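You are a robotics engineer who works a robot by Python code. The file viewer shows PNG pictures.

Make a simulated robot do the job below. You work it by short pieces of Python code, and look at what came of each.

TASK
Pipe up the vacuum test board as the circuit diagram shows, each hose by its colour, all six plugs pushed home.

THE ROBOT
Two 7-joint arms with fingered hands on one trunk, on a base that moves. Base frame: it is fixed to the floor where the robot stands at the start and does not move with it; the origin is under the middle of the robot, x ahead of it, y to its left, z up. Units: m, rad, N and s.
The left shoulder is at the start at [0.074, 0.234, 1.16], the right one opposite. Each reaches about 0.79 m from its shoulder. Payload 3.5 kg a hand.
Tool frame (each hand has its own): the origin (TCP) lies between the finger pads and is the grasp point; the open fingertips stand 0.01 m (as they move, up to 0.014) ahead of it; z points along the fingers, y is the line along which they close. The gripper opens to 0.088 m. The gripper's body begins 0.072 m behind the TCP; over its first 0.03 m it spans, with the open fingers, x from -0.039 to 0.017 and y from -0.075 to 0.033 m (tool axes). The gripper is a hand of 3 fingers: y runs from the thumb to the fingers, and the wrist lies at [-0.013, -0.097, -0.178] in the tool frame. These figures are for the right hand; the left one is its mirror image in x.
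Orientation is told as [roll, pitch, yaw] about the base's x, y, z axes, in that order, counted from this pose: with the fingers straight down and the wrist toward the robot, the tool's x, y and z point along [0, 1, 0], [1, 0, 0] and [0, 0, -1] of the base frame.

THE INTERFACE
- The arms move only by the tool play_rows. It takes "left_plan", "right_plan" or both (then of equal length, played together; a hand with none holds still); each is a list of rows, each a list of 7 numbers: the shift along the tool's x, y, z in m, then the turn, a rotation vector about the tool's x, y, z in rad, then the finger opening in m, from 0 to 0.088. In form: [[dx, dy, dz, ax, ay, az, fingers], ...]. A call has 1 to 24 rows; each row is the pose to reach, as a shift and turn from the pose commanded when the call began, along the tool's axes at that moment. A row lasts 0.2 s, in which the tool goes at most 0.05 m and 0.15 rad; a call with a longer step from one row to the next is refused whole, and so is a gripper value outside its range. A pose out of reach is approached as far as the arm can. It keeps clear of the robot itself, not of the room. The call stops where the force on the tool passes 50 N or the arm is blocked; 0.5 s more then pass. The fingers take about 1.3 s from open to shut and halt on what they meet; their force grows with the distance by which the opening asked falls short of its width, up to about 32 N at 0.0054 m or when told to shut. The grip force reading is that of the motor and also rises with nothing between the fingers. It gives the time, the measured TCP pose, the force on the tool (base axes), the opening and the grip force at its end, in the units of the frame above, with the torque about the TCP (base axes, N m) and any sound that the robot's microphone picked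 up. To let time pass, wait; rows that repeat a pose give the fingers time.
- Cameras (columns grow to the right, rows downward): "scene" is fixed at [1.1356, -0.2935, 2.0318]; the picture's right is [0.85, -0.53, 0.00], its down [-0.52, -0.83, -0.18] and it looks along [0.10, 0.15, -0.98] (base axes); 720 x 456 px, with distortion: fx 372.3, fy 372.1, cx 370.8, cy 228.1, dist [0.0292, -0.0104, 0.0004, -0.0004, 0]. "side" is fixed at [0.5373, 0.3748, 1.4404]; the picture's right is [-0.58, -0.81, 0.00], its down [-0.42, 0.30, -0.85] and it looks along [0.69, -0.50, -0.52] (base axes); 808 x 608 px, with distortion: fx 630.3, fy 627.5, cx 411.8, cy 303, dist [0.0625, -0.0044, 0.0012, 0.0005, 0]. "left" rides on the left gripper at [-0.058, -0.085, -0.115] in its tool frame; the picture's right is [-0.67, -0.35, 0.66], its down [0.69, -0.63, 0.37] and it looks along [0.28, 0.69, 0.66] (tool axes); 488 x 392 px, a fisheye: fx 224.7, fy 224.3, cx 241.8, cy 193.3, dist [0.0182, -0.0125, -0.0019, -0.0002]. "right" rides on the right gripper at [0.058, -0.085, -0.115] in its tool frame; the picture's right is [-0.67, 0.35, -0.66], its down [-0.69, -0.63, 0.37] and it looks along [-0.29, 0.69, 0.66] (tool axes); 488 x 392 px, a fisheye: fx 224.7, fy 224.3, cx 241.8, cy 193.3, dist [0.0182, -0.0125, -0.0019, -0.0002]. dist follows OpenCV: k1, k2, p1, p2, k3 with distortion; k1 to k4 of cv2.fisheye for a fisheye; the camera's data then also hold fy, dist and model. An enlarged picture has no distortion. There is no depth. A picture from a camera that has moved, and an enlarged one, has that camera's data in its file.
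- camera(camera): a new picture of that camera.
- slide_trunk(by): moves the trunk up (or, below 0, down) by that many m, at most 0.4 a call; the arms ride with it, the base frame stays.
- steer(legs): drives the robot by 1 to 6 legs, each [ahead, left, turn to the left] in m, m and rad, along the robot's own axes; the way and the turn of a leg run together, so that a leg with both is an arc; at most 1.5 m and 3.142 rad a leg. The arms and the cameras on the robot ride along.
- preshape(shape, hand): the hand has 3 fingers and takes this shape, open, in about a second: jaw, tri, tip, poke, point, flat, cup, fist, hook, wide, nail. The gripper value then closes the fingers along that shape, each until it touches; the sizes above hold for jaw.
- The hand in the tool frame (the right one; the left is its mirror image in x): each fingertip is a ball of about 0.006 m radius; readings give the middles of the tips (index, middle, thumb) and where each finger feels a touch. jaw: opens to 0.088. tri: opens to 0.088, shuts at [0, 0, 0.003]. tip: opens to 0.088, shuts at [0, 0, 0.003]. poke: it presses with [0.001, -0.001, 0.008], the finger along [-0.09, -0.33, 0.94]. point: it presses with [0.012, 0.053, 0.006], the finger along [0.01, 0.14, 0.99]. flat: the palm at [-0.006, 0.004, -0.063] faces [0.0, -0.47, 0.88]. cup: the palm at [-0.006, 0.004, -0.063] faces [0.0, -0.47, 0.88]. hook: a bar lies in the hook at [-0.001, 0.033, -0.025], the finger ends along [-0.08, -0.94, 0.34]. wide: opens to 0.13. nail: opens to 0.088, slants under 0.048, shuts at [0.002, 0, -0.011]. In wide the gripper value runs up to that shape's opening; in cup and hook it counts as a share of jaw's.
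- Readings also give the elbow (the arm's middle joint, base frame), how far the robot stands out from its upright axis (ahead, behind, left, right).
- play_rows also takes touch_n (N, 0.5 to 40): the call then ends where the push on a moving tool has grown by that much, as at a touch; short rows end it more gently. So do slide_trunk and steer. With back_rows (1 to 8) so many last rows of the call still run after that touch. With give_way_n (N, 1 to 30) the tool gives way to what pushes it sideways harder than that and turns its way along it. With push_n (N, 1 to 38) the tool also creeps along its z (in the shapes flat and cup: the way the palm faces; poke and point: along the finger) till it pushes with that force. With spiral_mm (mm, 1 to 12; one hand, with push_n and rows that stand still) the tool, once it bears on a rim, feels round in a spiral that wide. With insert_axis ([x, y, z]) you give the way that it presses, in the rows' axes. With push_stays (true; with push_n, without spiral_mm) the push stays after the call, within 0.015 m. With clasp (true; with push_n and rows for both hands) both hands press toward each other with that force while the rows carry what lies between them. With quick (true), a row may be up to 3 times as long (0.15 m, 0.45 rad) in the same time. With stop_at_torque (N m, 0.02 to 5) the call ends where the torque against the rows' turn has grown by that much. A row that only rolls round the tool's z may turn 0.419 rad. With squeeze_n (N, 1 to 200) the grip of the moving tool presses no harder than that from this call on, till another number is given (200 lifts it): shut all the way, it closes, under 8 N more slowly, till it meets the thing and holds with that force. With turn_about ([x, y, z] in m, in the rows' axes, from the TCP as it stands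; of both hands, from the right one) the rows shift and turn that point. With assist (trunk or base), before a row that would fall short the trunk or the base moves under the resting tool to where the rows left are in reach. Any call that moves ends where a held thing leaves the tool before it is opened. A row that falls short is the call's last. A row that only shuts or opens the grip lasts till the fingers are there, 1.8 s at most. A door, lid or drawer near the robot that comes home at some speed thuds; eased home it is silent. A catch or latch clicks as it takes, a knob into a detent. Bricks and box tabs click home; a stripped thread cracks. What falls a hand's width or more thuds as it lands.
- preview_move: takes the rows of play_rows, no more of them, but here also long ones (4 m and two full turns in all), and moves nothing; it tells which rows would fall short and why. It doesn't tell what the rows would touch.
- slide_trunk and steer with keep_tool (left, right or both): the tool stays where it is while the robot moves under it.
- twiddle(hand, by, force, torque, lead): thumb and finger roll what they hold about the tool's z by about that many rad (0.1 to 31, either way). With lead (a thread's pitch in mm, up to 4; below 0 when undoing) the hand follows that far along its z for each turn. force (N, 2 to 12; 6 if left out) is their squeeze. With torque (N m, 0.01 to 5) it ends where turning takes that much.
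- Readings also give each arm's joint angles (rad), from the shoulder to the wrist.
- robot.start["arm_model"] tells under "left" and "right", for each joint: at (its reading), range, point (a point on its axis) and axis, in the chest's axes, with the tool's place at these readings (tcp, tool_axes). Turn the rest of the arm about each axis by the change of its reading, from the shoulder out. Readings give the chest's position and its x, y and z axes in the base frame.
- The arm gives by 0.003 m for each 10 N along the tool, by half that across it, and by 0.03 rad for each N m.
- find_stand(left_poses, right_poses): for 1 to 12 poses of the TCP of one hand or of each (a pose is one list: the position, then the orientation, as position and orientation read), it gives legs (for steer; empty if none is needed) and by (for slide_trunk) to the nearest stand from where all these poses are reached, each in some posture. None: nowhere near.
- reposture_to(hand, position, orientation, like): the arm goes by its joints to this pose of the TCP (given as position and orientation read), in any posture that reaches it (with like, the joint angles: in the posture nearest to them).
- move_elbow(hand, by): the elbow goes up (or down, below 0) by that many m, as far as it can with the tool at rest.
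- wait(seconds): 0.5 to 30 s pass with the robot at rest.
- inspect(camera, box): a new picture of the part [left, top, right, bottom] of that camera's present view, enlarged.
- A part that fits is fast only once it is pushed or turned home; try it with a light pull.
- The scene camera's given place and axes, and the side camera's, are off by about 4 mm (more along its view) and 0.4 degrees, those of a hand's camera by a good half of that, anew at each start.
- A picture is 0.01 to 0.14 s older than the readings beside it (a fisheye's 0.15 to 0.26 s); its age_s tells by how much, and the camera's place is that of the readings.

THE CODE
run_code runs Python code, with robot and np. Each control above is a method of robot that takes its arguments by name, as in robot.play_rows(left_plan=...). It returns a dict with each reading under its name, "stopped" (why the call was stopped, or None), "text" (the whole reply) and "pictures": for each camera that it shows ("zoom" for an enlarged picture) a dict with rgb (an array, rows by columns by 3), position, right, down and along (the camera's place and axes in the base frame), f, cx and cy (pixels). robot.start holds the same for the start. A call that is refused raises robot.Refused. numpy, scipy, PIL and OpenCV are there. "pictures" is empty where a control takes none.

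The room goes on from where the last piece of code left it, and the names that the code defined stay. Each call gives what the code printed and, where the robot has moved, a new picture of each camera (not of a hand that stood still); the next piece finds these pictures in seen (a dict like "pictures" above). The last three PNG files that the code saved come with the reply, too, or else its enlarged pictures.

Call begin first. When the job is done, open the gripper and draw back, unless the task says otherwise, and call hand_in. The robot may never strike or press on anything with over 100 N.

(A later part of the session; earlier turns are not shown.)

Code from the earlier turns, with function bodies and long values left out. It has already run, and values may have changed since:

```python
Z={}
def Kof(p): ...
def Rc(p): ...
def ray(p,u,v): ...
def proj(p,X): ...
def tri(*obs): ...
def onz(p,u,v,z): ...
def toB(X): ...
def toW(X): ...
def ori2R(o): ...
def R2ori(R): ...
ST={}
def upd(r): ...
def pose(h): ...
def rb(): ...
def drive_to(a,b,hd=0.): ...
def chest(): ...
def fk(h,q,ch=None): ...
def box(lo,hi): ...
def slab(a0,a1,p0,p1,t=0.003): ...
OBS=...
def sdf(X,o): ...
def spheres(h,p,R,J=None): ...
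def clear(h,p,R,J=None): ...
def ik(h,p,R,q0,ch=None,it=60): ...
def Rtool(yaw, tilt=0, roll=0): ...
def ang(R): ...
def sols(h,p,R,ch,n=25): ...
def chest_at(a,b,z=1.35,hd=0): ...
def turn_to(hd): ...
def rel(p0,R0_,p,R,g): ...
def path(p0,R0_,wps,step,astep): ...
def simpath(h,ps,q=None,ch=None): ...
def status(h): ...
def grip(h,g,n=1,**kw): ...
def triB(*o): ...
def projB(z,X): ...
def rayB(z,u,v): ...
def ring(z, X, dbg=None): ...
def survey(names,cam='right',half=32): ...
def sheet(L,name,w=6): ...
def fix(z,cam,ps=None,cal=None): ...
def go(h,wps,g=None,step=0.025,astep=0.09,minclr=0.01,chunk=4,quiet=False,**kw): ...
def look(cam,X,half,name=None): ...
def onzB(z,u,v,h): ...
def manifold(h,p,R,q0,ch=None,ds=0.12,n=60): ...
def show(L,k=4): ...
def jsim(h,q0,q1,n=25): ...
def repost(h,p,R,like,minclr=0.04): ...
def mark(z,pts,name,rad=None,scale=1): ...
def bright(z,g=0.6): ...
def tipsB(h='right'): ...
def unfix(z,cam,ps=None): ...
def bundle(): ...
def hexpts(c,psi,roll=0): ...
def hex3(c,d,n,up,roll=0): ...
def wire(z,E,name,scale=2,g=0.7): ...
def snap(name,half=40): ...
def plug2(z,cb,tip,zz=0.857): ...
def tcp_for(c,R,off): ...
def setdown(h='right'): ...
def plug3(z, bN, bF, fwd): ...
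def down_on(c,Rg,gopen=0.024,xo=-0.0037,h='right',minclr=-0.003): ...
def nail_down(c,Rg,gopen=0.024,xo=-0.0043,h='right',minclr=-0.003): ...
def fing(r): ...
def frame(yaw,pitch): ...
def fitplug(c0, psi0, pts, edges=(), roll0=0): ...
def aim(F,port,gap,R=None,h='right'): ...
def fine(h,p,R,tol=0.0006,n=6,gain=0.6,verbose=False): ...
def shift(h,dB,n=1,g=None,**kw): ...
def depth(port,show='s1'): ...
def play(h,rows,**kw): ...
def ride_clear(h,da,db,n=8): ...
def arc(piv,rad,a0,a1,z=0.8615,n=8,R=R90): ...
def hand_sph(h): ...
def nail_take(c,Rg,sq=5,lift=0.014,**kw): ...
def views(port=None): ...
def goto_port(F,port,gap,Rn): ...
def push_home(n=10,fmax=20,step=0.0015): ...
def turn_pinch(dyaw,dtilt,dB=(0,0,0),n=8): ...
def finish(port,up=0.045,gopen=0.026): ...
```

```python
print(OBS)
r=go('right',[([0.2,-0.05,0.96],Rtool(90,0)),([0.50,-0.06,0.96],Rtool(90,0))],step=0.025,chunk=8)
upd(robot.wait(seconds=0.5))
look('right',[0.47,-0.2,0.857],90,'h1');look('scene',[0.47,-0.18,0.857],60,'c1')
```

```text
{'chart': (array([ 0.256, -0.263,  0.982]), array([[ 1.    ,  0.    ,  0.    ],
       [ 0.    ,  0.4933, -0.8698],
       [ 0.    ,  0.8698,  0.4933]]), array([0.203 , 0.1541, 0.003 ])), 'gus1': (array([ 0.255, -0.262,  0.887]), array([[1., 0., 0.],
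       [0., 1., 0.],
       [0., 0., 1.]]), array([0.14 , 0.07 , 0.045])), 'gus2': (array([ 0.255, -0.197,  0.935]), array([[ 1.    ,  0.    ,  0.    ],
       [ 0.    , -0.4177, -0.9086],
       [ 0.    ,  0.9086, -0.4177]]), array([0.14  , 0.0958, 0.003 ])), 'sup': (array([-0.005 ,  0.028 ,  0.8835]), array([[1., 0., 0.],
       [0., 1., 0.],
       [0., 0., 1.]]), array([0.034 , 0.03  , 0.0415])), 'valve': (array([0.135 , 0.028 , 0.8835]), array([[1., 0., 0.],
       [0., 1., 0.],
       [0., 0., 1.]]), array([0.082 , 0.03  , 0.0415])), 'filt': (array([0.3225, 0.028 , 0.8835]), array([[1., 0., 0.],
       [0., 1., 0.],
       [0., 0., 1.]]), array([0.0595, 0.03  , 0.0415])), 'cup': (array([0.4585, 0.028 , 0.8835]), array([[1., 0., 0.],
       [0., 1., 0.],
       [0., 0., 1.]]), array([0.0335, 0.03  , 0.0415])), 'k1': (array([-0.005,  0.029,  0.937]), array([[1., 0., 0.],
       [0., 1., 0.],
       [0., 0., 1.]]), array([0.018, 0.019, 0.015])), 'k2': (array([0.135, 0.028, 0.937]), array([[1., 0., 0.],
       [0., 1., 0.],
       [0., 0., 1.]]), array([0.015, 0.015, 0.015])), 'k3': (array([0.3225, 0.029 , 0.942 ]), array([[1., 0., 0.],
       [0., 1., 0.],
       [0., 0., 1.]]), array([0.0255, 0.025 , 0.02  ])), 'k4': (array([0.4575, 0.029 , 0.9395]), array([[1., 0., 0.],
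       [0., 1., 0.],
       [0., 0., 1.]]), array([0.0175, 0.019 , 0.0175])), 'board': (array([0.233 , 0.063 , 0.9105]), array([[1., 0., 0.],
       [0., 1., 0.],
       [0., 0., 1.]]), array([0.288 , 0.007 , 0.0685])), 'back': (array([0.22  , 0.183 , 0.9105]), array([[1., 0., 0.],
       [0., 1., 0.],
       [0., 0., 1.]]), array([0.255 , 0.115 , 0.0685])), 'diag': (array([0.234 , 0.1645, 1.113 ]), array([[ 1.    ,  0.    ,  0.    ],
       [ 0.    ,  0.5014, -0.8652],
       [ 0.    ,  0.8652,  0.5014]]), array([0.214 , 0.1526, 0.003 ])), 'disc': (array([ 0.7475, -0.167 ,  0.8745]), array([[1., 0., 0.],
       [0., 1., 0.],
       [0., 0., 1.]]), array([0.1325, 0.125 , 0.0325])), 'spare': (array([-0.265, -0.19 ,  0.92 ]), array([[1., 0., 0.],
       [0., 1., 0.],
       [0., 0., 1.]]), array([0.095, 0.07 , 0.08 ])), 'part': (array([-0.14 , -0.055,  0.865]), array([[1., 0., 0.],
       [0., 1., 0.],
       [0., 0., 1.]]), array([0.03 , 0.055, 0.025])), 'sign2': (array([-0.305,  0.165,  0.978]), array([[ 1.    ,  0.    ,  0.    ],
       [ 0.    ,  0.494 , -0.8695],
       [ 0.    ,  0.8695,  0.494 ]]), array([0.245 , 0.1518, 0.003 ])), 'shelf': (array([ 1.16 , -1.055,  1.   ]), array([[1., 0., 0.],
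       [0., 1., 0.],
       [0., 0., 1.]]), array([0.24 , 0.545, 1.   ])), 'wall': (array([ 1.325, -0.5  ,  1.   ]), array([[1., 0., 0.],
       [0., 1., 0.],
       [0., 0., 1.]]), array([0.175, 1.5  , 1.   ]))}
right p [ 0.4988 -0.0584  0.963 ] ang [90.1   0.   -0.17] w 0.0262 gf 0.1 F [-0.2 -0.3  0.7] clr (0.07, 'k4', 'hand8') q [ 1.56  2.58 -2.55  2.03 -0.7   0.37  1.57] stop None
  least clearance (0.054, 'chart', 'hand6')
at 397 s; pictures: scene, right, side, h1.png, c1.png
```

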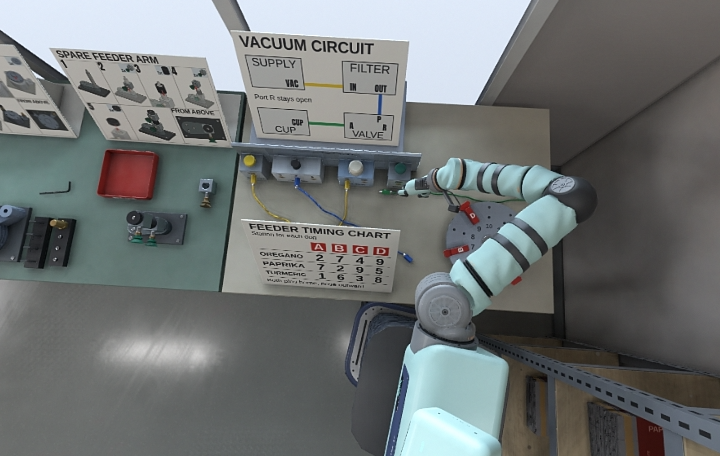

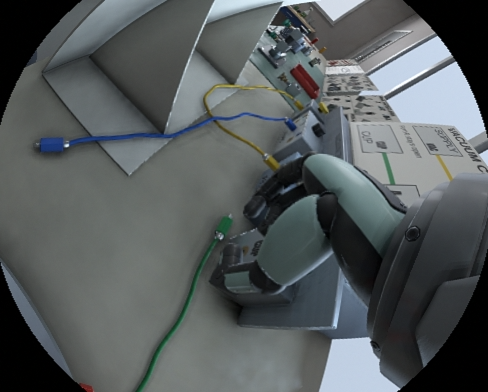

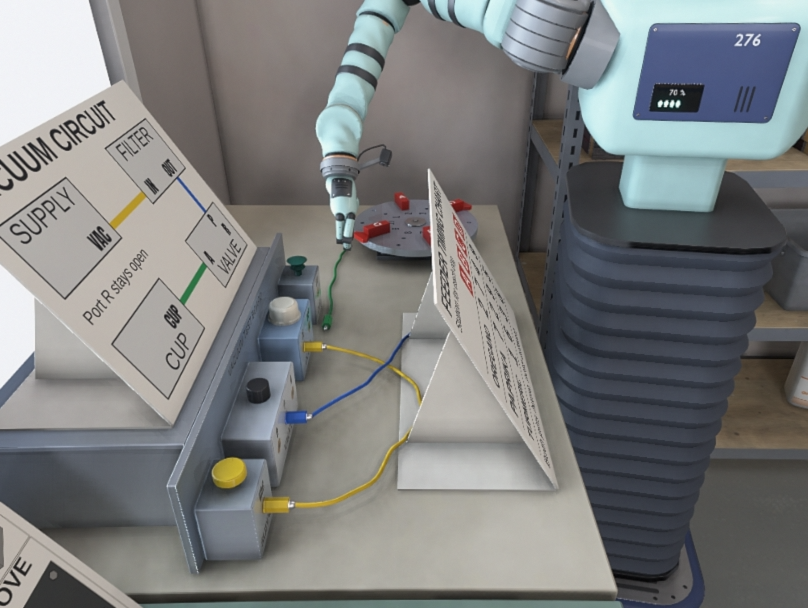

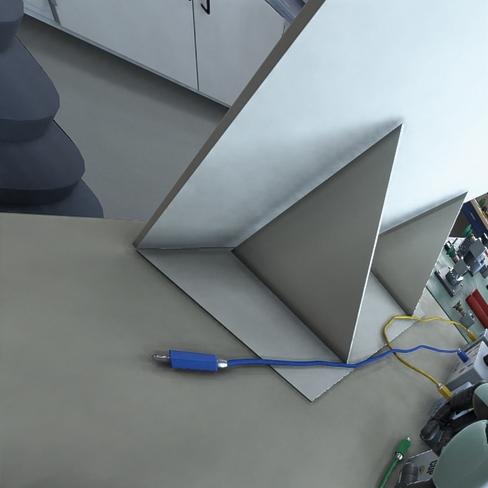

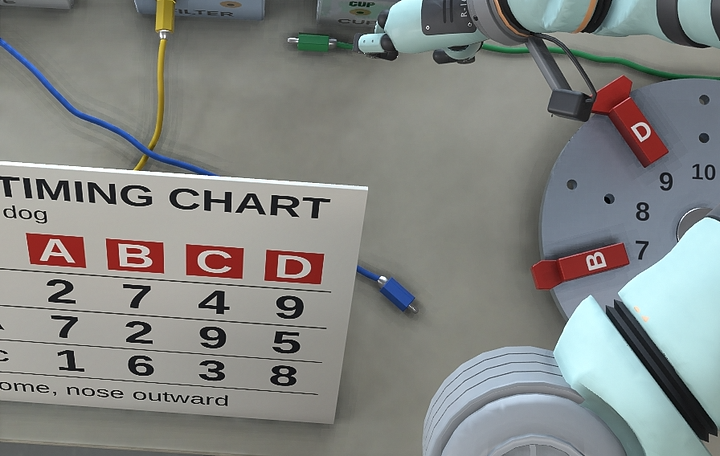

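```python
print([j['range'] for j in robot.start['arm_model']['right']['joints']] if 'joints' in robot.start['arm_model']['right'] else robot.start['arm_model']['right'])
look('scene',[0.5,-0.235,0.857],16,'c1');look('right',[0.5,-0.235,0.857],30,'h1')
```

```text
{'at': [1.7373, 1.30498, -1.18002, 2.32425, 1.83556, -1.77657, 2.00224], 'range': [[-1.15192, 2.96706], [-0.40143, 2.56563], [-2.56563, 2.56563], [0.03491, 2.51327], [-2.86234, 2.86234], [-2.86234, 2.86234], [-3.00197, 3.00197]], 'point': [[0.0362, -0.1731, 0.0008], [0.0558, -0.2337, 0.023], [0.1035, -0.3041, 0.0534], [0.2351, -0.4506, 0.134], [0.2742, -0.3644, 0.1493], [0.304, -0.1723, 0.1525], [0.3431, -0.1723, 0.1139]], 'axis': [[-0.0009, -0.9554, 0.2954], [0.1688, -0.2913, -0.9416], [0.5277, -0.7802, 0.336], [-0.4731, 0.0585, 0.8791], [0.1535, 0.988, 0.0168], [0.909, 0.3615, 0.2074], [0.7108, -0.0003, -0.7034]], 'slides': [False, False, False, False, False, False, False], 'tcp': [0.4256, -0.1597, -0.0094], 'tool_axes': [[0.0006, 1.0, 0.0002], [0.9895, -0.0007, 0.1444], [0.1444, 0.0001, -0.9895]]}
at 397 s; pictures: c1.png, h1.png
```

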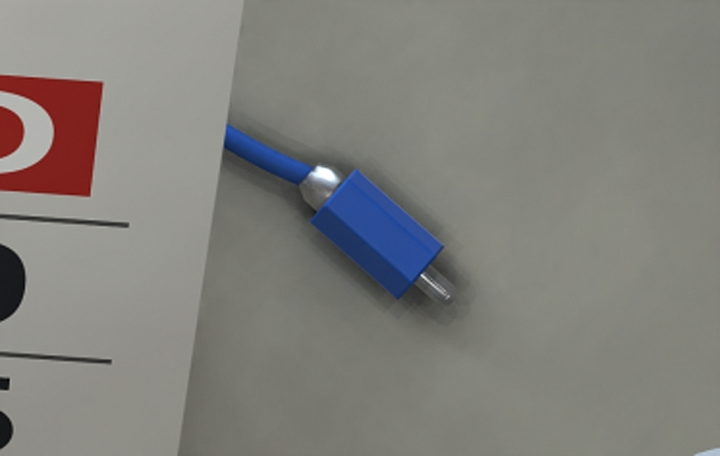

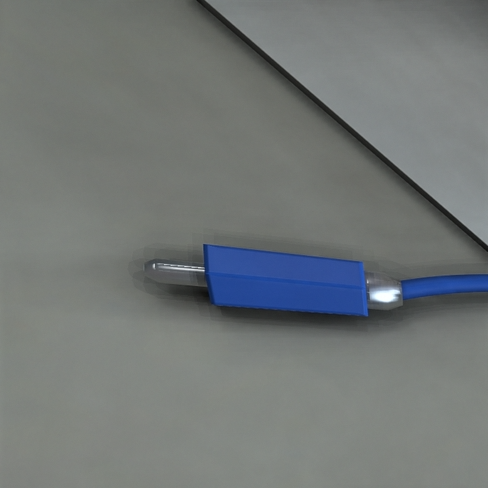

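```python
c,psi=plug2(Z['c1'],(305,175),(450,300))
c2,psi2=plug2(Z['h1'],(402,292),(145,270))
for yaw2,tgt in [(170,(0.54,-0.12)),(200,(0.54,-0.12)),(230,(0.53,-0.11)),(260,(0.52,-0.10))]:
    p0,R0_=pose('right')
    ps=path(p0,R0_,[([0.52,-0.12,0.93],Rtool(110)),([c[0],c[1],0.90],Rtool(psi+180)),([c[0],c[1],0.846],Rtool(psi+180))],0.02,0.09)
    w=simpath('right',ps);print('to grasp',w)
    ps2=path(np.array([c[0],c[1],0.86]),Rtool(psi+180),[([tgt[0],tgt[1],0.86],Rtool(yaw2))],0.02,0.09)
    print(yaw2,simpath('right',ps2,q=w[2]))
```

```text
len 0.041997227680809726 c [ 0.5012 -0.2332  0.857 ] psi -37.663783531360025
len 0.04231860886420884 c [ 0.5026 -0.2338  0.857 ] psi -37.335698101226036
to grasp ((0.017, 'chart', 'hand8'), 3, array([ 0.88,  1.6 , -2.44,  2.13,  1.23,  0.53, -0.93]))
170 ((0.049, 'board', 'fore0'), 0, array([ 1.02,  1.7 , -2.53,  1.76, -0.05,  0.77, -0.19]))
to grasp ((0.017, 'chart', 'hand8'), 3, array([ 0.88,  1.6 , -2.44,  2.13,  1.23,  0.53, -0.93]))
200 ((0.041, 'chart', 'hand8'), 0, array([ 1.13,  1.66, -2.53,  1.78, -0.62,  0.77, -0.04]))
to grasp ((0.017, 'chart', 'hand8'), 3, array([ 0.88,  1.6 , -2.44,  2.13,  1.23,  0.53, -0.93]))
230 ((0.015, 'k4', 'hand6'), 0, array([ 1.22,  1.58, -2.53,  1.83, -1.15,  0.85,  0.05]))
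to grasp ((0.017, 'chart', 'hand8'), 3, array([ 0.88,  1.6 , -2.44,  2.13,  1.23,  0.53, -0.93]))
260 ((0.018, 'k4', 'hand6'), 0, array([ 1.28,  1.51, -2.53,  1.92, -1.66,  0.94,  0.09]))
at 397 s; pictures: none, as the robot has not moved
```

```python
cB=(c+c2)/2;psiB=-37.5
p0,R0_=pose('right')
ps=path(p0,R0_,[([0.53,-0.10,0.93],Rtool(125)),([0.53,-0.17,0.90],Rtool(142.5)),([cB[0],cB[1],0.89],Rtool(psiB+180)),([cB[0],cB[1],0.846],Rtool(psiB+180))],0.02,0.09)
q=ST['right_joint angles']
for p,R in ps:
    q,ok=ik('right',p,R,q);print(np.round(p,3),np.round(ang(R),0),ok,np.round(q,2),clear('right',p,R,fk('right',q)[2]))
```

```text
[ 0.503 -0.064  0.958] [95. -0. -0.] False [ 1.52  2.52 -2.53  2.03 -0.52  0.39  1.34] (0.074, 'k4', 'hand8')
[ 0.508 -0.07   0.954] [100.  -0.  -0.] False [ 1.51  2.49 -2.53  2.01 -0.44  0.44  1.17] (0.079, 'k4', 'hand8')
[ 0.512 -0.076  0.949] [105.  -0.  -0.] False [ 1.44  2.41 -2.53  2.   -0.22  0.47  0.89] (0.085, 'k4', 'hand8')
[ 0.517 -0.082  0.944] [110.  -0.  -0.] False [ 1.27  2.27 -2.53  1.99  0.13  0.54  0.49] (0.092, 'k4', 'hand8')
[ 0.521 -0.088  0.939] [115.  -0.  -0.] True [ 1.18  2.21 -2.53  1.97  0.2   0.6   0.34] (0.089, 'disc', 'hand9')
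[ 0.526 -0.094  0.935] [120.  -0.  -0.] True [ 1.16  2.17 -2.53  1.96  0.18  0.63  0.27] (0.084, 'disc', 'hand9')
[ 0.53 -0.1   0.93] [125.   0.  -0.] True [ 1.13  2.14 -2.53  1.95  0.16  0.67  0.2 ] (0.078, 'disc', 'hand9')
[ 0.53  -0.118  0.923] [129.   0.  -0.] True [ 1.11  2.09 -2.53  1.99  0.2   0.64  0.11] (0.073, 'disc', 'hand9')
[ 0.53  -0.135  0.915] [134.   0.  -0.] True [ 1.08  2.05 -2.53  2.02  0.24  0.61  0.03] (0.069, 'disc', 'hand9')
[ 0.53  -0.153  0.908] [138.   0.  -0.] True [ 1.06  2.   -2.53  2.05  0.28  0.57 -0.06] (0.066, 'disc', 'hand9')
[ 0.53 -0.17  0.9 ] [142.   0.  -0.] True [ 1.04  1.95 -2.53  2.08  0.34  0.53 -0.15] (0.063, 'disc', 'hand9')
[ 0.523 -0.186  0.898] [142.   0.  -0.] True [ 1.04  1.92 -2.53  2.13  0.46  0.47 -0.23] (0.064, 'chart', 'hand8')
[ 0.516 -0.202  0.895] [142.   0.  -0.] True [ 1.04  1.89 -2.52  2.18  0.62  0.43 -0.35] (0.049, 'chart', 'hand8')
[ 0.509 -0.218  0.893] [142.   0.  -0.] True [ 1.01  1.85 -2.5   2.22  0.81  0.39 -0.52] (0.035, 'chart', 'hand8')
[ 0.502 -0.233  0.89 ] [142.   0.  -0.] True [ 0.96  1.81 -2.45  2.26  1.03  0.36 -0.71] (0.021, 'chart', 'hand8')
[ 0.502 -0.233  0.875] [142.   0.  -0.] True [ 0.92  1.74 -2.42  2.22  1.13  0.42 -0.81] (0.027, 'chart', 'hand8')
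[ 0.502 -0.233  0.861] [142.   0.  -0.] True [ 0.87  1.68 -2.4   2.18  1.18  0.46 -0.87] (0.033, 'chart', 'hand8')
[ 0.502 -0.233  0.846] [142.   0.  -0.] True [ 0.83  1.62 -2.39  2.13  1.22  0.5  -0.91] (0.039, 'chart', 'hand8')
at 397 s; pictures: none, as the robot has not moved
```

```python
r=go('right',[([0.53,-0.10,0.93],Rtool(125)),([0.53,-0.17,0.895],Rtool(142.5)),([cB[0]+0.004,cB[1]+0.003,0.878],Rtool(psiB+180))],g=0.024,step=0.015,astep=0.06,chunk=4)
upd(robot.wait(seconds=0.5))
look('right',cB,40,'h1');look('scene',cB,30,'c1')
```

```text
right p [ 0.5072 -0.229   0.8765] ang [142.42  -0.29   0.11] w 0.0247 gf 0.0 F [1.2 0.6 0.5] clr (0.032, 'chart', 'hand8') q [ 0.73  1.8  -2.24  2.23  1.03  0.39 -0.74] stop None
  least clearance (0.032, 'chart', 'hand8')
at 404 s; pictures: scene, right, side, h1.png, c1.png
```

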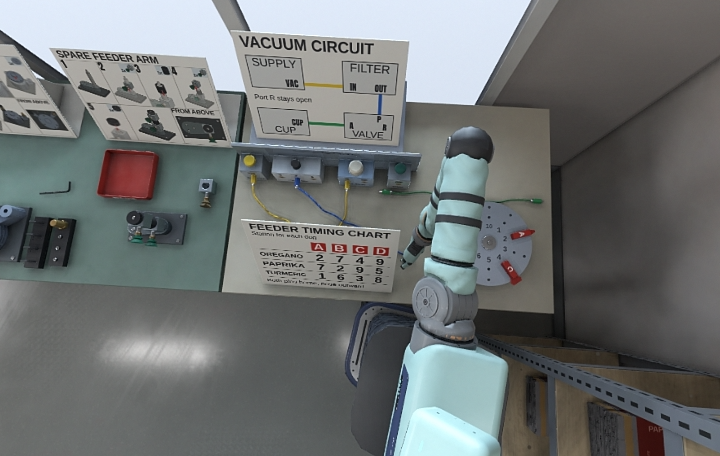

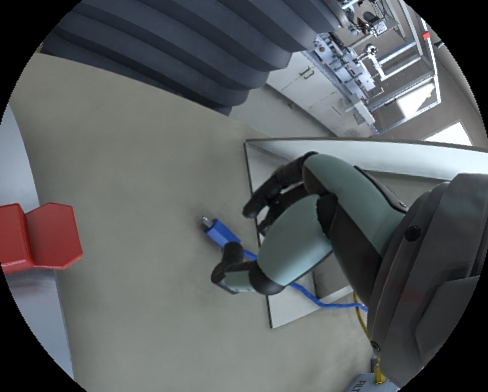

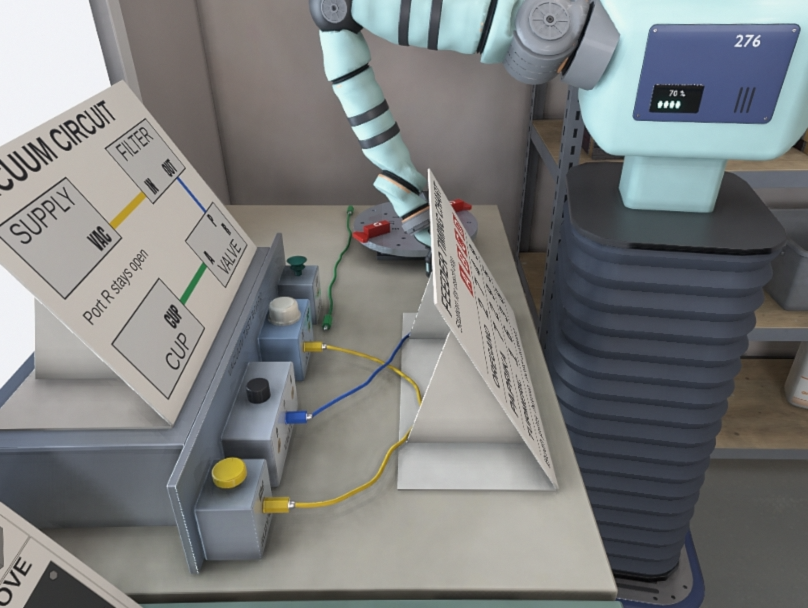

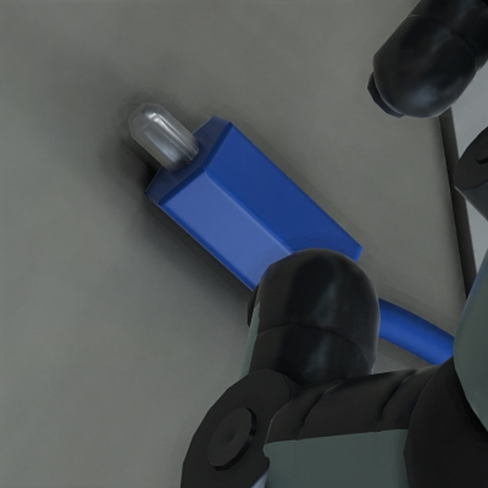

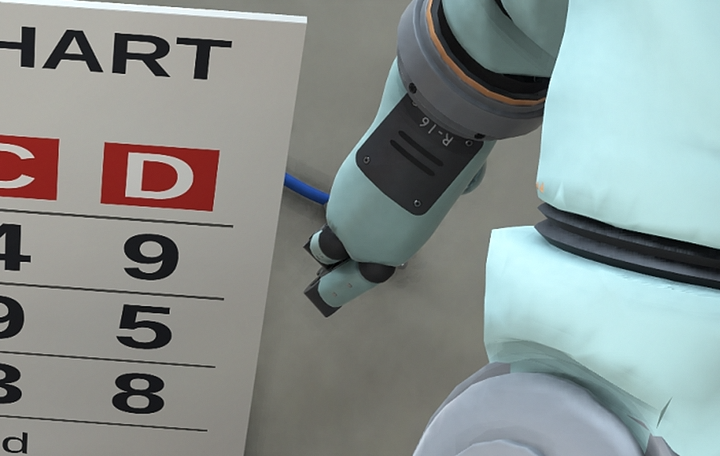

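```python
cc,pp=plug3(Z['h1'],(230,122),(204,170),(363,248))
print(cB)
if np.linalg.norm(cc-cB)<0.004:
    r=nail_take((cc+cB)/2,Rtool(142.5),xo=0.004,minclr=0.003,lift=0.010)
```

```text
[ 0.5017 -0.2345  0.857 ] 142.14569790376882 0.008216270114075665
[ 0.5019 -0.2335  0.857 ]
right p [ 0.498  -0.2317  0.8557] ang [142.59   0.23  -0.06] w 0.0247 gf 0.1 F [-0.2 -0.6  0.6] clr (0.035, 'chart', 'hand8') q [ 0.67  1.71 -2.17  2.16  1.1   0.41 -0.77] stop None
STOPPED stopped in row 10 (right hand): the force on the tool changed by as much as was asked; the commanded pose now lies on the row's line, as far along as the tool got
right p [ 0.4978 -0.2325  0.846 ] ang [142.47  -0.11  -0.11] w 0.0251 gf 0.0 F [-0.3  0.1  0.4] clr (0.038, 'chart', 'hand8') q [ 0.63  1.67 -2.14  2.13  1.14  0.43 -0.83] stop stopped in row 10 (right hand): the force on the tool changed by as much as was asked; the commanded pose now lies on the row's line, as far along as the tool got
aim [ 0.4983 -0.232   0.846 ]
right p [ 0.4978 -0.2331  0.8455] ang [142.47  -0.11  -0.23] w 0.0251 gf 0.0 F [-0.9 -0.   3.9] clr (0.038, 'chart', 'hand8') q [ 0.63  1.66 -2.14  2.13  1.15  0.43 -0.83] stop None
   tips [[0.0024, 0.019, -0.0115], [-0.0071, -0.0029, -0.0388], [0.0012, -0.0189, -0.0124]] touch [[0.0047, 0.0147, -0.0052], None, None] []
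right p [ 0.4974 -0.2325  0.8441] ang [142.47  -0.17  -0.11] w 0.0127 gf 4.8 F [0.1 0.6 2. ] clr (0.038, 'disc', 'hand6') q [ 0.63  1.66 -2.14  2.13  1.15  0.43 -0.83] stop None
   tips [[0.0022, 0.0098, -0.0109], [-0.0074, -0.0036, -0.0458], [0.0017, -0.0144, -0.0124]] touch [[0.003, 0.0068, -0.012], None, [0.0004, -0.0095, -0.0095]] []
right p [ 0.497  -0.2317  0.854 ] ang [142.47  -0.11  -0.11] w 0.0112 gf 4.6 F [-0.6 -0.3 -0.4] clr (0.035, 'chart', 'hand8') q [ 0.65  1.7  -2.14  2.16  1.13  0.41 -0.81] stop None
  least clearance (0.035, 'chart', 'hand8')
   w 0.0112 tips [0.0018, 0.0106, -0.0107] [0.0017, -0.0144, -0.0124] touch [[0.0018, 0.0061, -0.0129], None, [0.0023, -0.0095, -0.0111]] t 412.8
right p [ 0.4968 -0.2317  0.8538] ang [142.47  -0.11  -0.11] w 0.0109 gf 5.0 F [-0.1  0.  -0.6] clr (0.035, 'chart', 'hand8') q [ 0.65  1.7  -2.14  2.16  1.13  0.41 -0.8 ] stop None
   tips [[0.0018, 0.0106, -0.0107], [-0.0077, -0.0018, -0.0483], [0.0017, -0.0144, -0.0124]] touch [[0.0016, 0.0057, -0.0122], None, [0.0014, -0.0094, -0.0117]] []
at 417 s; pictures: scene, right, side, h0.png, h1.png, s1.png
```

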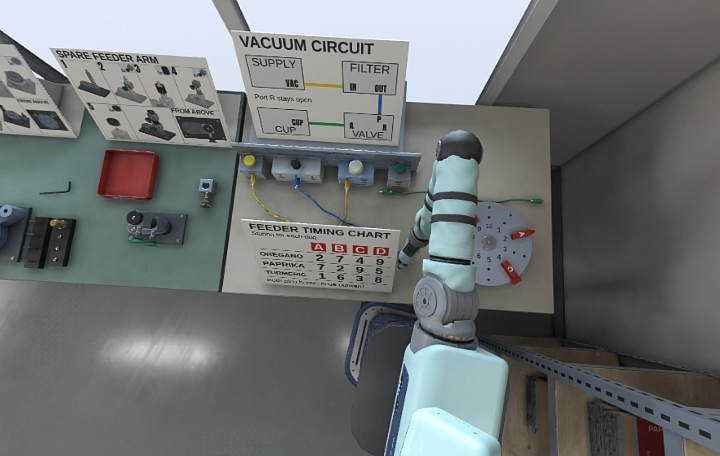

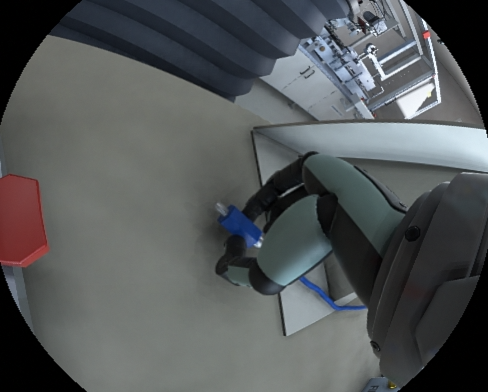

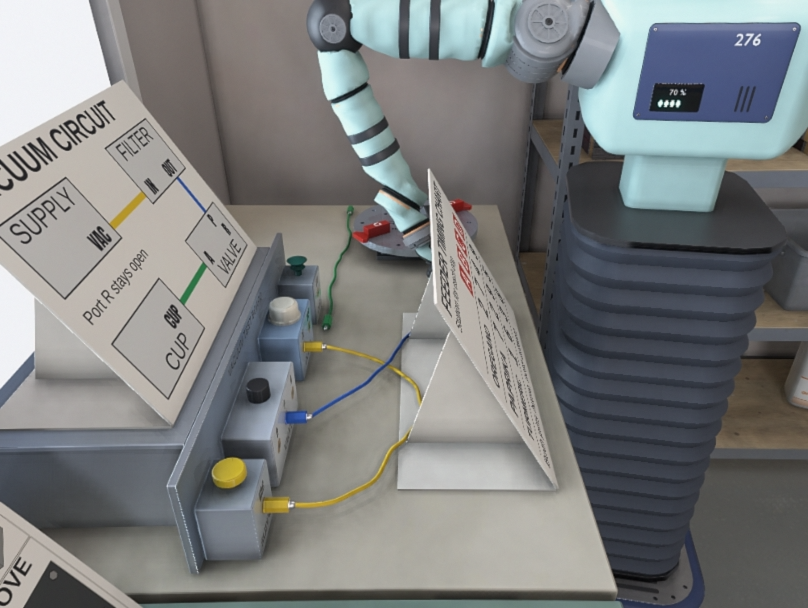

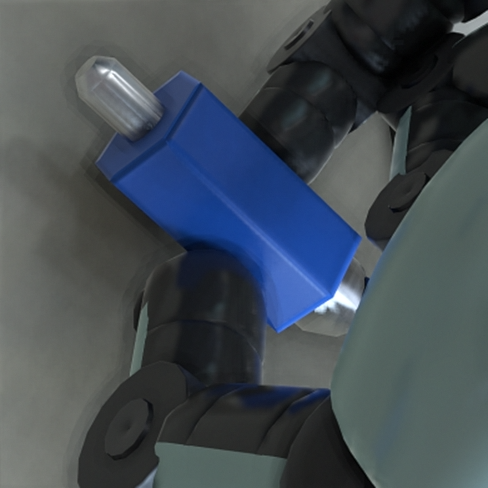

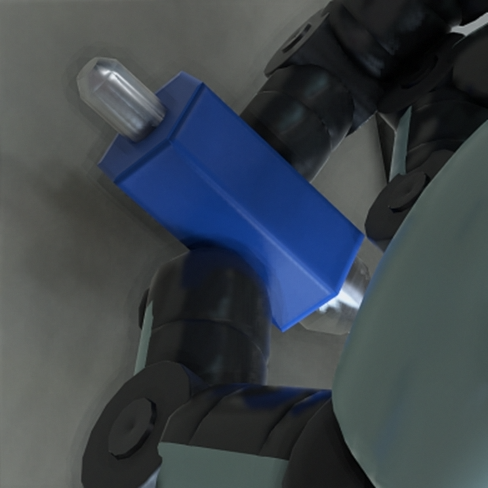

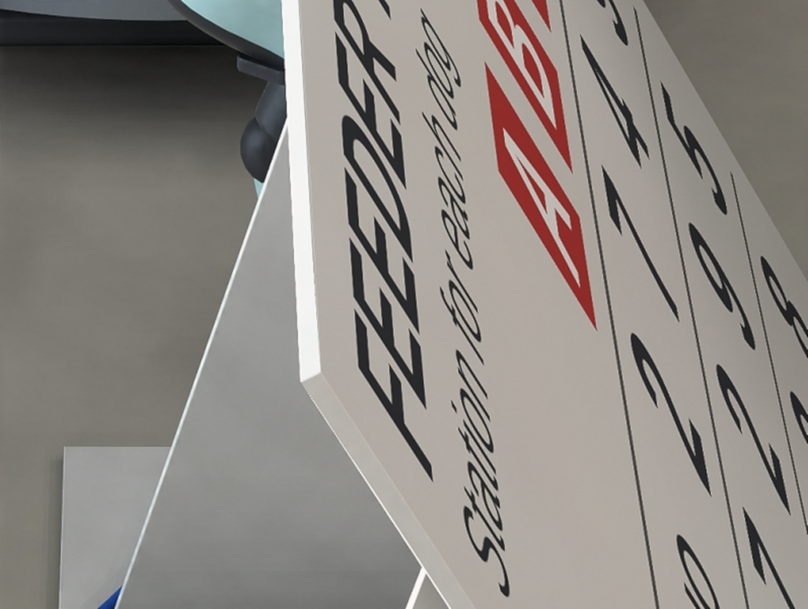

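```python
wp=[([0.51,-0.19,0.855],Rtool(165)),([0.515,-0.15,0.855],Rtool(190)),([0.505,-0.12,0.855],Rtool(215)),([0.495,-0.105,0.855],Rtool(232))]
p0,R0_=pose('right');print(simpath('right',path(p0,R0_,wp,0.008,0.06)))
r=go('right',wp,step=0.008,astep=0.06,chunk=6,minclr=0.005)
if r: fing(r)
upd(robot.wait(seconds=0.5))
look('right',tipsB()[[0,2]].mean(0),40,'h1');look('side',[0.4,-0.1,0.857],90,'s1');look('scene',[0.4,-0.1,0.857],50,'c1')
```

```text
((0.0, 'k4', 'hand6'), 0, array([ 1.26,  1.49, -2.53,  1.76, -1.09,  0.89,  0.01]))
HALT at 24 of 28 clearance (0.0, 'k4', 'hand6') 0 [ 1.09  1.59 -2.26  1.78 -1.28  1.01  0.08]
right p [ 0.5016 -0.1159  0.8562] ang [-141.67   -0.11    0.4 ] w 0.0089 gf 4.3 F [-0.6  0.2  1. ] clr (0.011, 'k4', 'hand6') q [ 1.03  1.65 -2.23  1.8  -1.11  0.93  0.14] stop None
at 424 s; pictures: scene, right, side, h1.png, s1.png, c1.png
```

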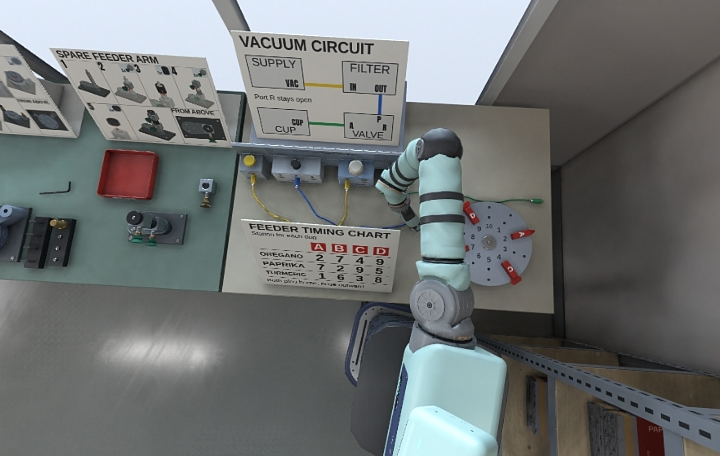

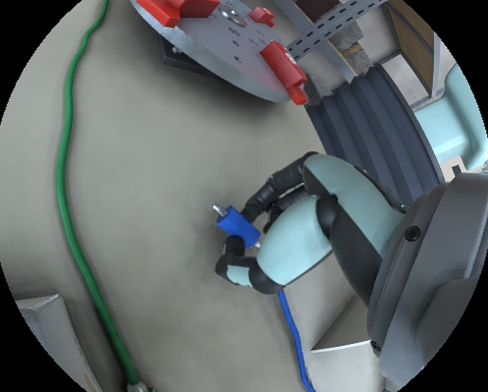

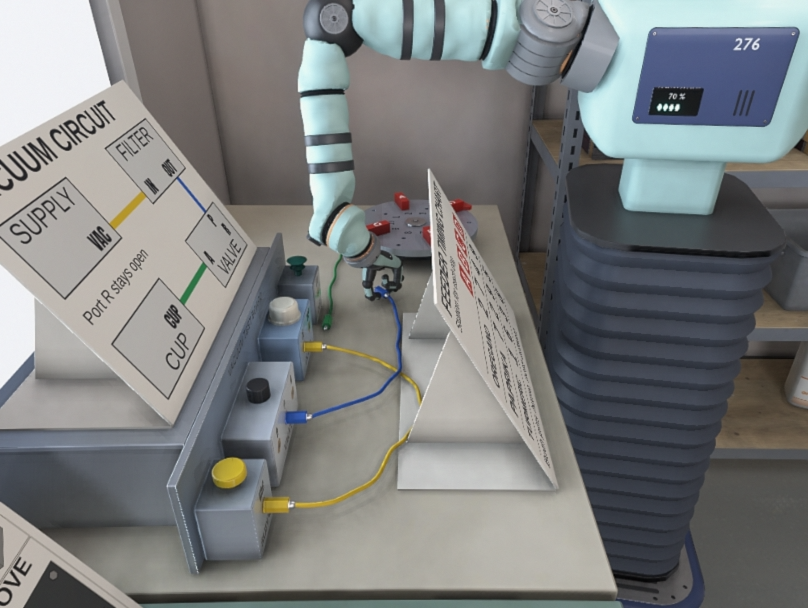

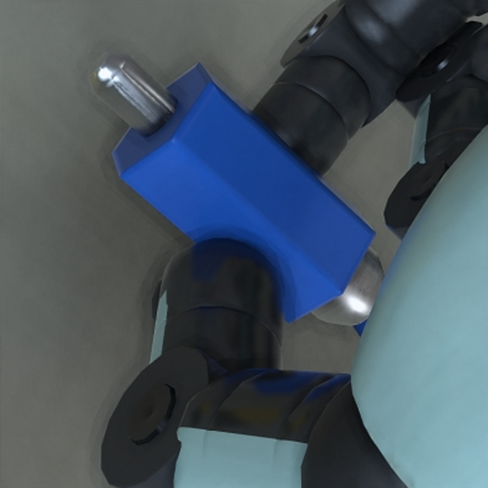

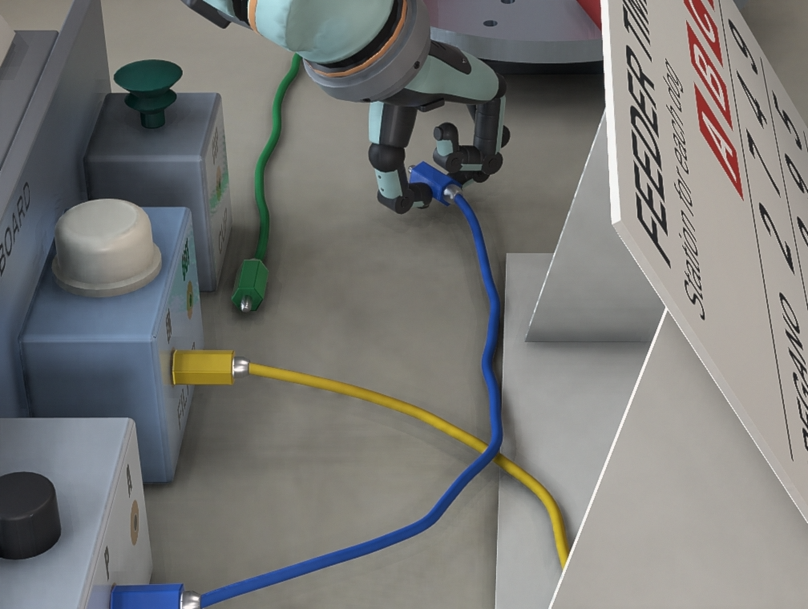

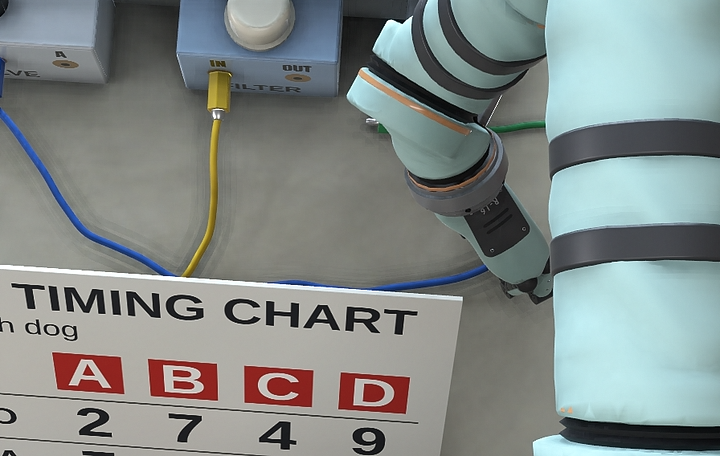

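```python
p,R=pose('right')
go('right',[(p+[0.004,-0.005,0],R)],step=0.004,minclr=0.005)
setdown()
play('right',[[0,0,0,0,0,0,0.026]]*2)
p,R=pose('right')
go('right',[(p+[0,0,0.035],R)],step=0.006,chunk=8,minclr=0.0)
upd(robot.wait(seconds=0.5))
look('right',[0.505,-0.12,0.857],45,'h1');look('side',[0.505,-0.12,0.857],35,'s1')
```

```text
right p [ 0.5068 -0.1213  0.8561] ang [-141.67   -0.23   -0.06] w 0.0089 gf 4.7 F [ 0.9 -0.7 -0.4] clr (0.015, 'k4', 'hand6') q [ 1.02  1.65 -2.23  1.82 -1.11  0.92  0.14] stop None
  least clearance (0.015, 'k4', 'hand6')
STOPPED stopped in row 6 (right hand): the force on the tool changed by as much as was asked; the commanded pose now lies on the row's line, as far along as the tool got
right p [ 0.5055 -0.1192  0.8463] ang [-141.67   -0.23   -0.06] w 0.0093 gf 4.8 F [ 0.1  0.6 -0.1] clr (0.009, 'k4', 'hand6') q [ 0.99  1.62 -2.22  1.79 -1.08  0.9   0.13] stop stopped in row 6 (right hand): the force on the tool changed by as much as was asked; the commanded pose now lies on the row's line, as far along as the tool got
right p [ 0.5058 -0.1195  0.8461] ang [-141.67   -0.23   -0.11] w 0.0274 gf 0.0 F [ 0.3 -0.4  1.1] clr (0.009, 'k4', 'hand6') q [ 0.99  1.62 -2.22  1.79 -1.08  0.9   0.13] stop None
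   tips [[0.002, 0.0192, -0.0114], [-0.0063, -0.0032, -0.0404], [0.001, -0.0206, -0.0125]] touch [[0.004, 0.0164, -0.0033], None, None] []
right p [ 0.5075 -0.1206  0.8798] ang [-141.67   -0.23   -0.06] w 0.0272 gf 0.0 F [ 0.5 -0.7 -0.1] clr (0.032, 'k4', 'hand6') q [ 1.07  1.76 -2.2   1.9  -1.22  1.01  0.17] stop None
  least clearance (0.032, 'k4', 'hand6')
at 431 s; pictures: scene, right, side, h1.png, s1.png
```

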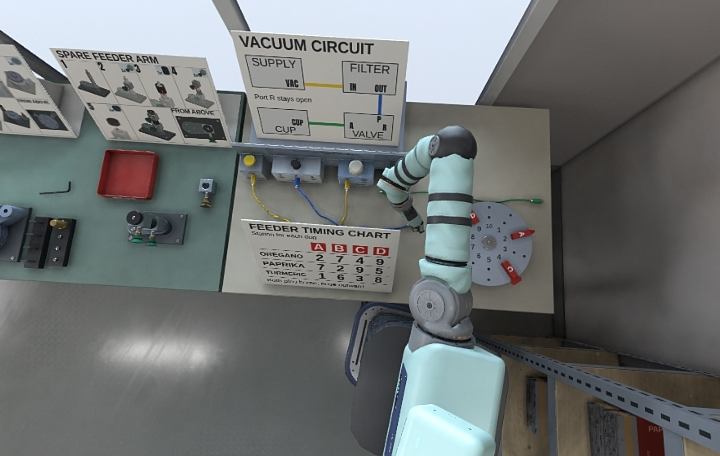

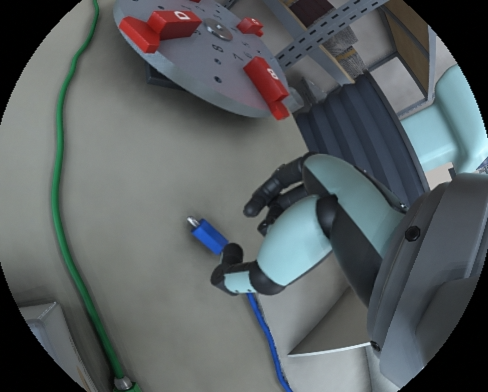

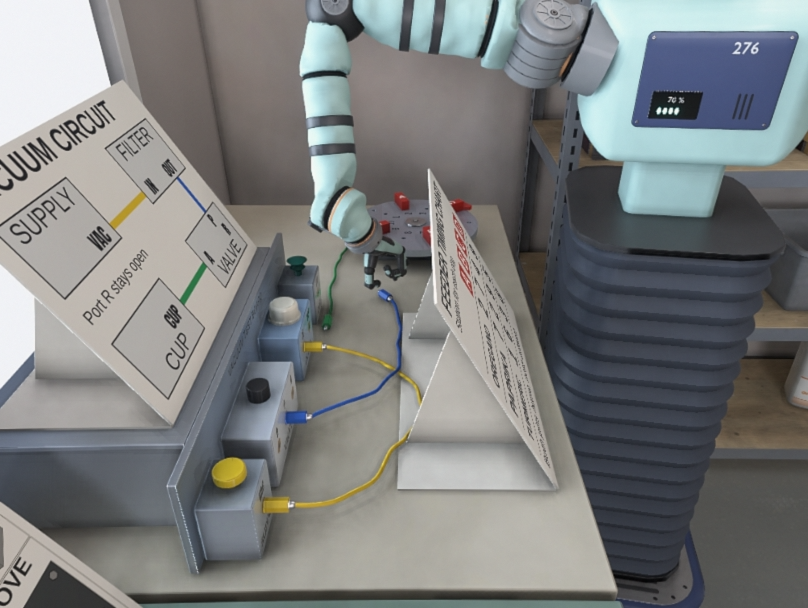

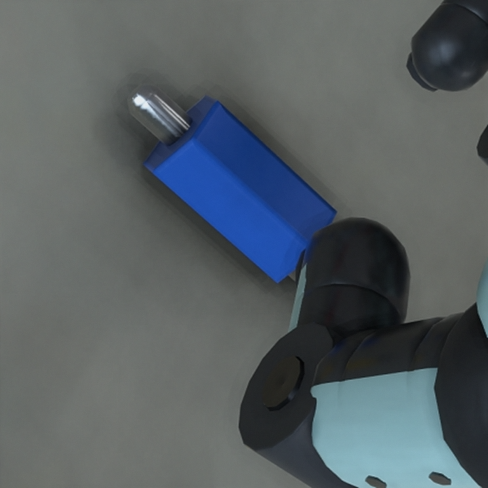

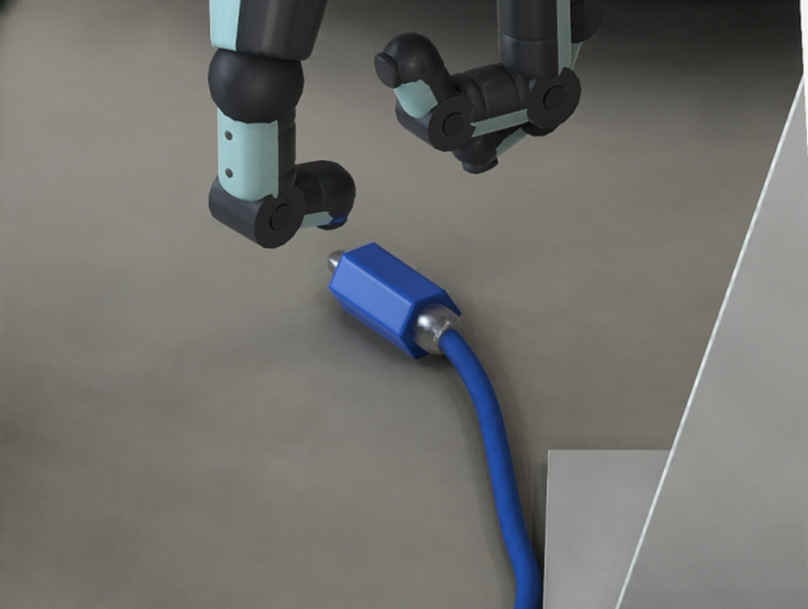

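```python
c,psi=plug3(Z['h1'],(337,212),(306,242),(219,102))
wp=[([0.515,-0.12,0.91],Rtool(190)),([0.515,-0.11,0.91],Rtool(140)),([0.51,-0.11,0.91],Rtool(90)),([c[0]-0.002,c[1],0.88],Rtool(psi))]
p0,R0_=pose('right');w=simpath('right',path(p0,R0_,wp,0.015,0.08));print(w)
if w[0][0]>0.01:
    r=go('right',wp,g=0.024,step=0.015,astep=0.08,chunk=6)
    upd(robot.wait(seconds=0.5))
    look('right',c,42,'h1')
```

```text
[ 0.5127 -0.1181  0.857 ] 37.66253124902514 0.008027774042008192
((0.039, 'chart', 'hand6'), 0, array([ 0.86,  1.74, -2.5 ,  2.35,  2.17,  1.38, -0.71]))
right p [ 0.5089 -0.1185  0.8814] ang [37.78 -0.23  0.  ] w 0.0237 gf 0.1 F [-0.1  0.2 -0.8] clr (0.037, 'chart', 'hand6') q [ 0.59  1.79 -2.2   2.37  2.2   1.35 -0.76] stop None
  least clearance (0.037, 'chart', 'hand6')
at 442 s; pictures: scene, right, side, h1.png
```

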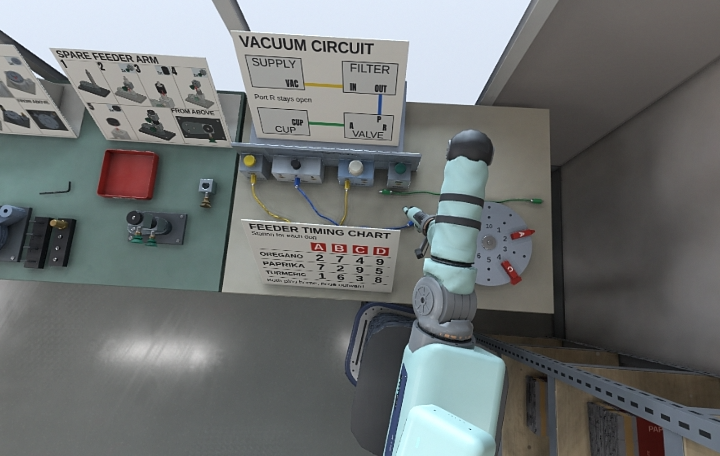

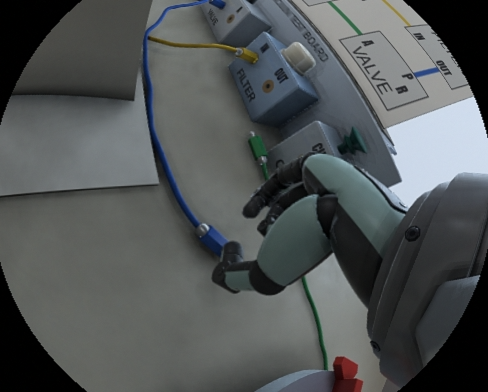

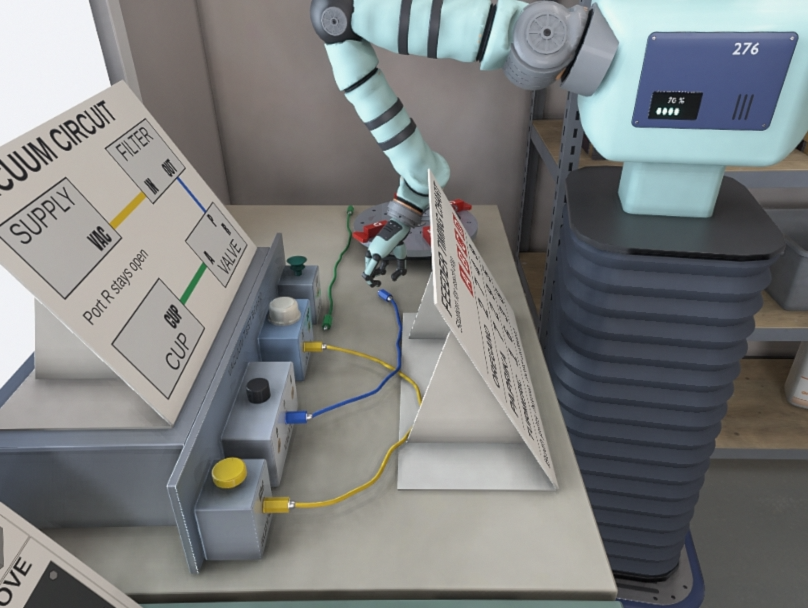

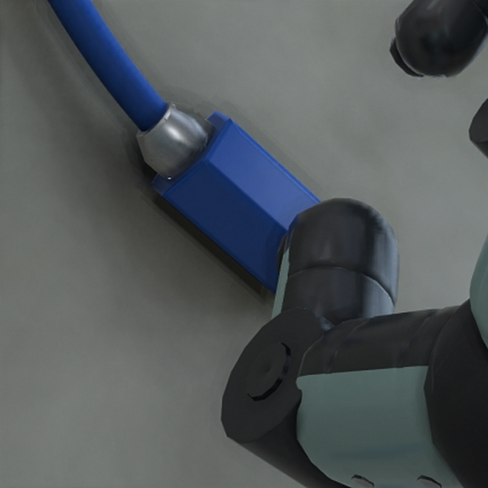

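```python
c1_,psi1=plug3(Z['h1'],(231,119),(205,155),(318,201))
cc=(c1_*0.6+c*0.4)
wpO=[([0.47,-0.085,0.862],Rtool(60)),([0.41,-0.07,0.872],Rtool(80)),([0.36,-0.055,0.882],Rtool(92)),([0.3484,-0.043,0.883],Rtool(94))]
print(simpath('right',path(np.array([cc[0],cc[1],0.86]),Rtool(psi1),wpO,0.01,0.06)))
if np.linalg.norm(c1_-c)<0.004:
    r=nail_take(cc,Rtool(psi1),xo=-0.0045,minclr=0.003)
```

```text
[ 0.5097 -0.1176  0.857 ] 36.83054775003595 0.007103852853308707
((0.023, 'k3', 'hand5'), 0, array([ 0.86,  1.78, -1.97,  1.81,  1.27,  0.3 ,  0.1 ]))
right p [ 0.5083 -0.1213  0.8579] ang [36.64 -0.17 -0.06] w 0.0237 gf 0.0 F [ 0.7  0.  -0.2] clr (0.038, 'chart', 'hand6') q [ 0.57  1.69 -2.18  2.31  2.22  1.4  -0.74] stop None
STOPPED stopped in row 10 (right hand): the force on the tool changed by as much as was asked; the commanded pose now lies on the row's line, as far along as the tool got
right p [ 0.5054 -0.1192  0.8454] ang [36.64  0.17 -0.23] w 0.0238 gf 0.1 F [ 0.6 -0.2  0.3] clr (0.04, 'chart', 'hand6') q [ 0.55  1.65 -2.17  2.26  2.21  1.41 -0.72] stop stopped in row 10 (right hand): the force on the tool changed by as much as was asked; the commanded pose now lies on the row's line, as far along as the tool got
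aim [ 0.507  -0.1201  0.846 ]
right p [ 0.505  -0.1195  0.845 ] ang [36.64  0.17 -0.29] w 0.0243 gf 0.0 F [-0.1  0.3  4.1] clr (0.039, 'chart', 'hand6') q [ 0.55  1.64 -2.17  2.26  2.21  1.41 -0.72] stop None
   tips [[0.0013, 0.0183, -0.011], [-0.0074, -0.0025, -0.0386], [0.0005, -0.0184, -0.0108]] touch [[0.0041, 0.0148, -0.0048], None, [0.0002, -0.0163, -0.0051]] []
right p [ 0.5068 -0.1186  0.8454] ang [36.64  0.17 -0.23] w 0.0129 gf 4.6 F [-0.8  0.1  1.6] clr (0.041, 'chart', 'hand6') q [ 0.55  1.65 -2.17  2.26  2.21  1.41 -0.71] stop None
   tips [[0.0022, 0.0114, -0.011], [-0.0067, -0.0028, -0.0431], [0.0022, -0.0141, -0.0115]] touch [[0.0036, 0.0068, -0.0099], None, [0.0015, -0.0091, -0.0125]] []
right p [ 0.5057 -0.1205  0.8584] ang [36.64  0.17 -0.23] w 0.0104 gf 4.9 F [ 0.6 -0.5 -0.5] clr (0.036, 'chart', 'hand6') q [ 0.56  1.7  -2.17  2.3   2.21  1.4  -0.74] stop None
  least clearance (0.036, 'chart', 'hand6')
   w 0.0104 tips [0.0022, 0.0099, -0.0102] [0.0018, -0.013, -0.0123] touch [[0.0018, 0.0078, -0.0118], None, [0.0024, -0.0092, -0.0116]] t 449.9
right p [ 0.5061 -0.1185  0.8584] ang [36.64  0.17 -0.23] w 0.0104 gf 4.9 F [ 1.  -0.4 -0.7] clr (0.037, 'chart', 'hand6') q [ 0.56  1.7  -2.17  2.3   2.21  1.39 -0.73] stop None
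   tips [[0.0022, 0.0099, -0.0102], [-0.0067, -0.0036, -0.048], [0.0018, -0.013, -0.0123]] touch [[0.002, 0.0067, -0.0122], None, [0.0015, -0.0095, -0.0107]] []
at 454 s; pictures: scene, right, side, h0.png, h1.png, s1.png
```

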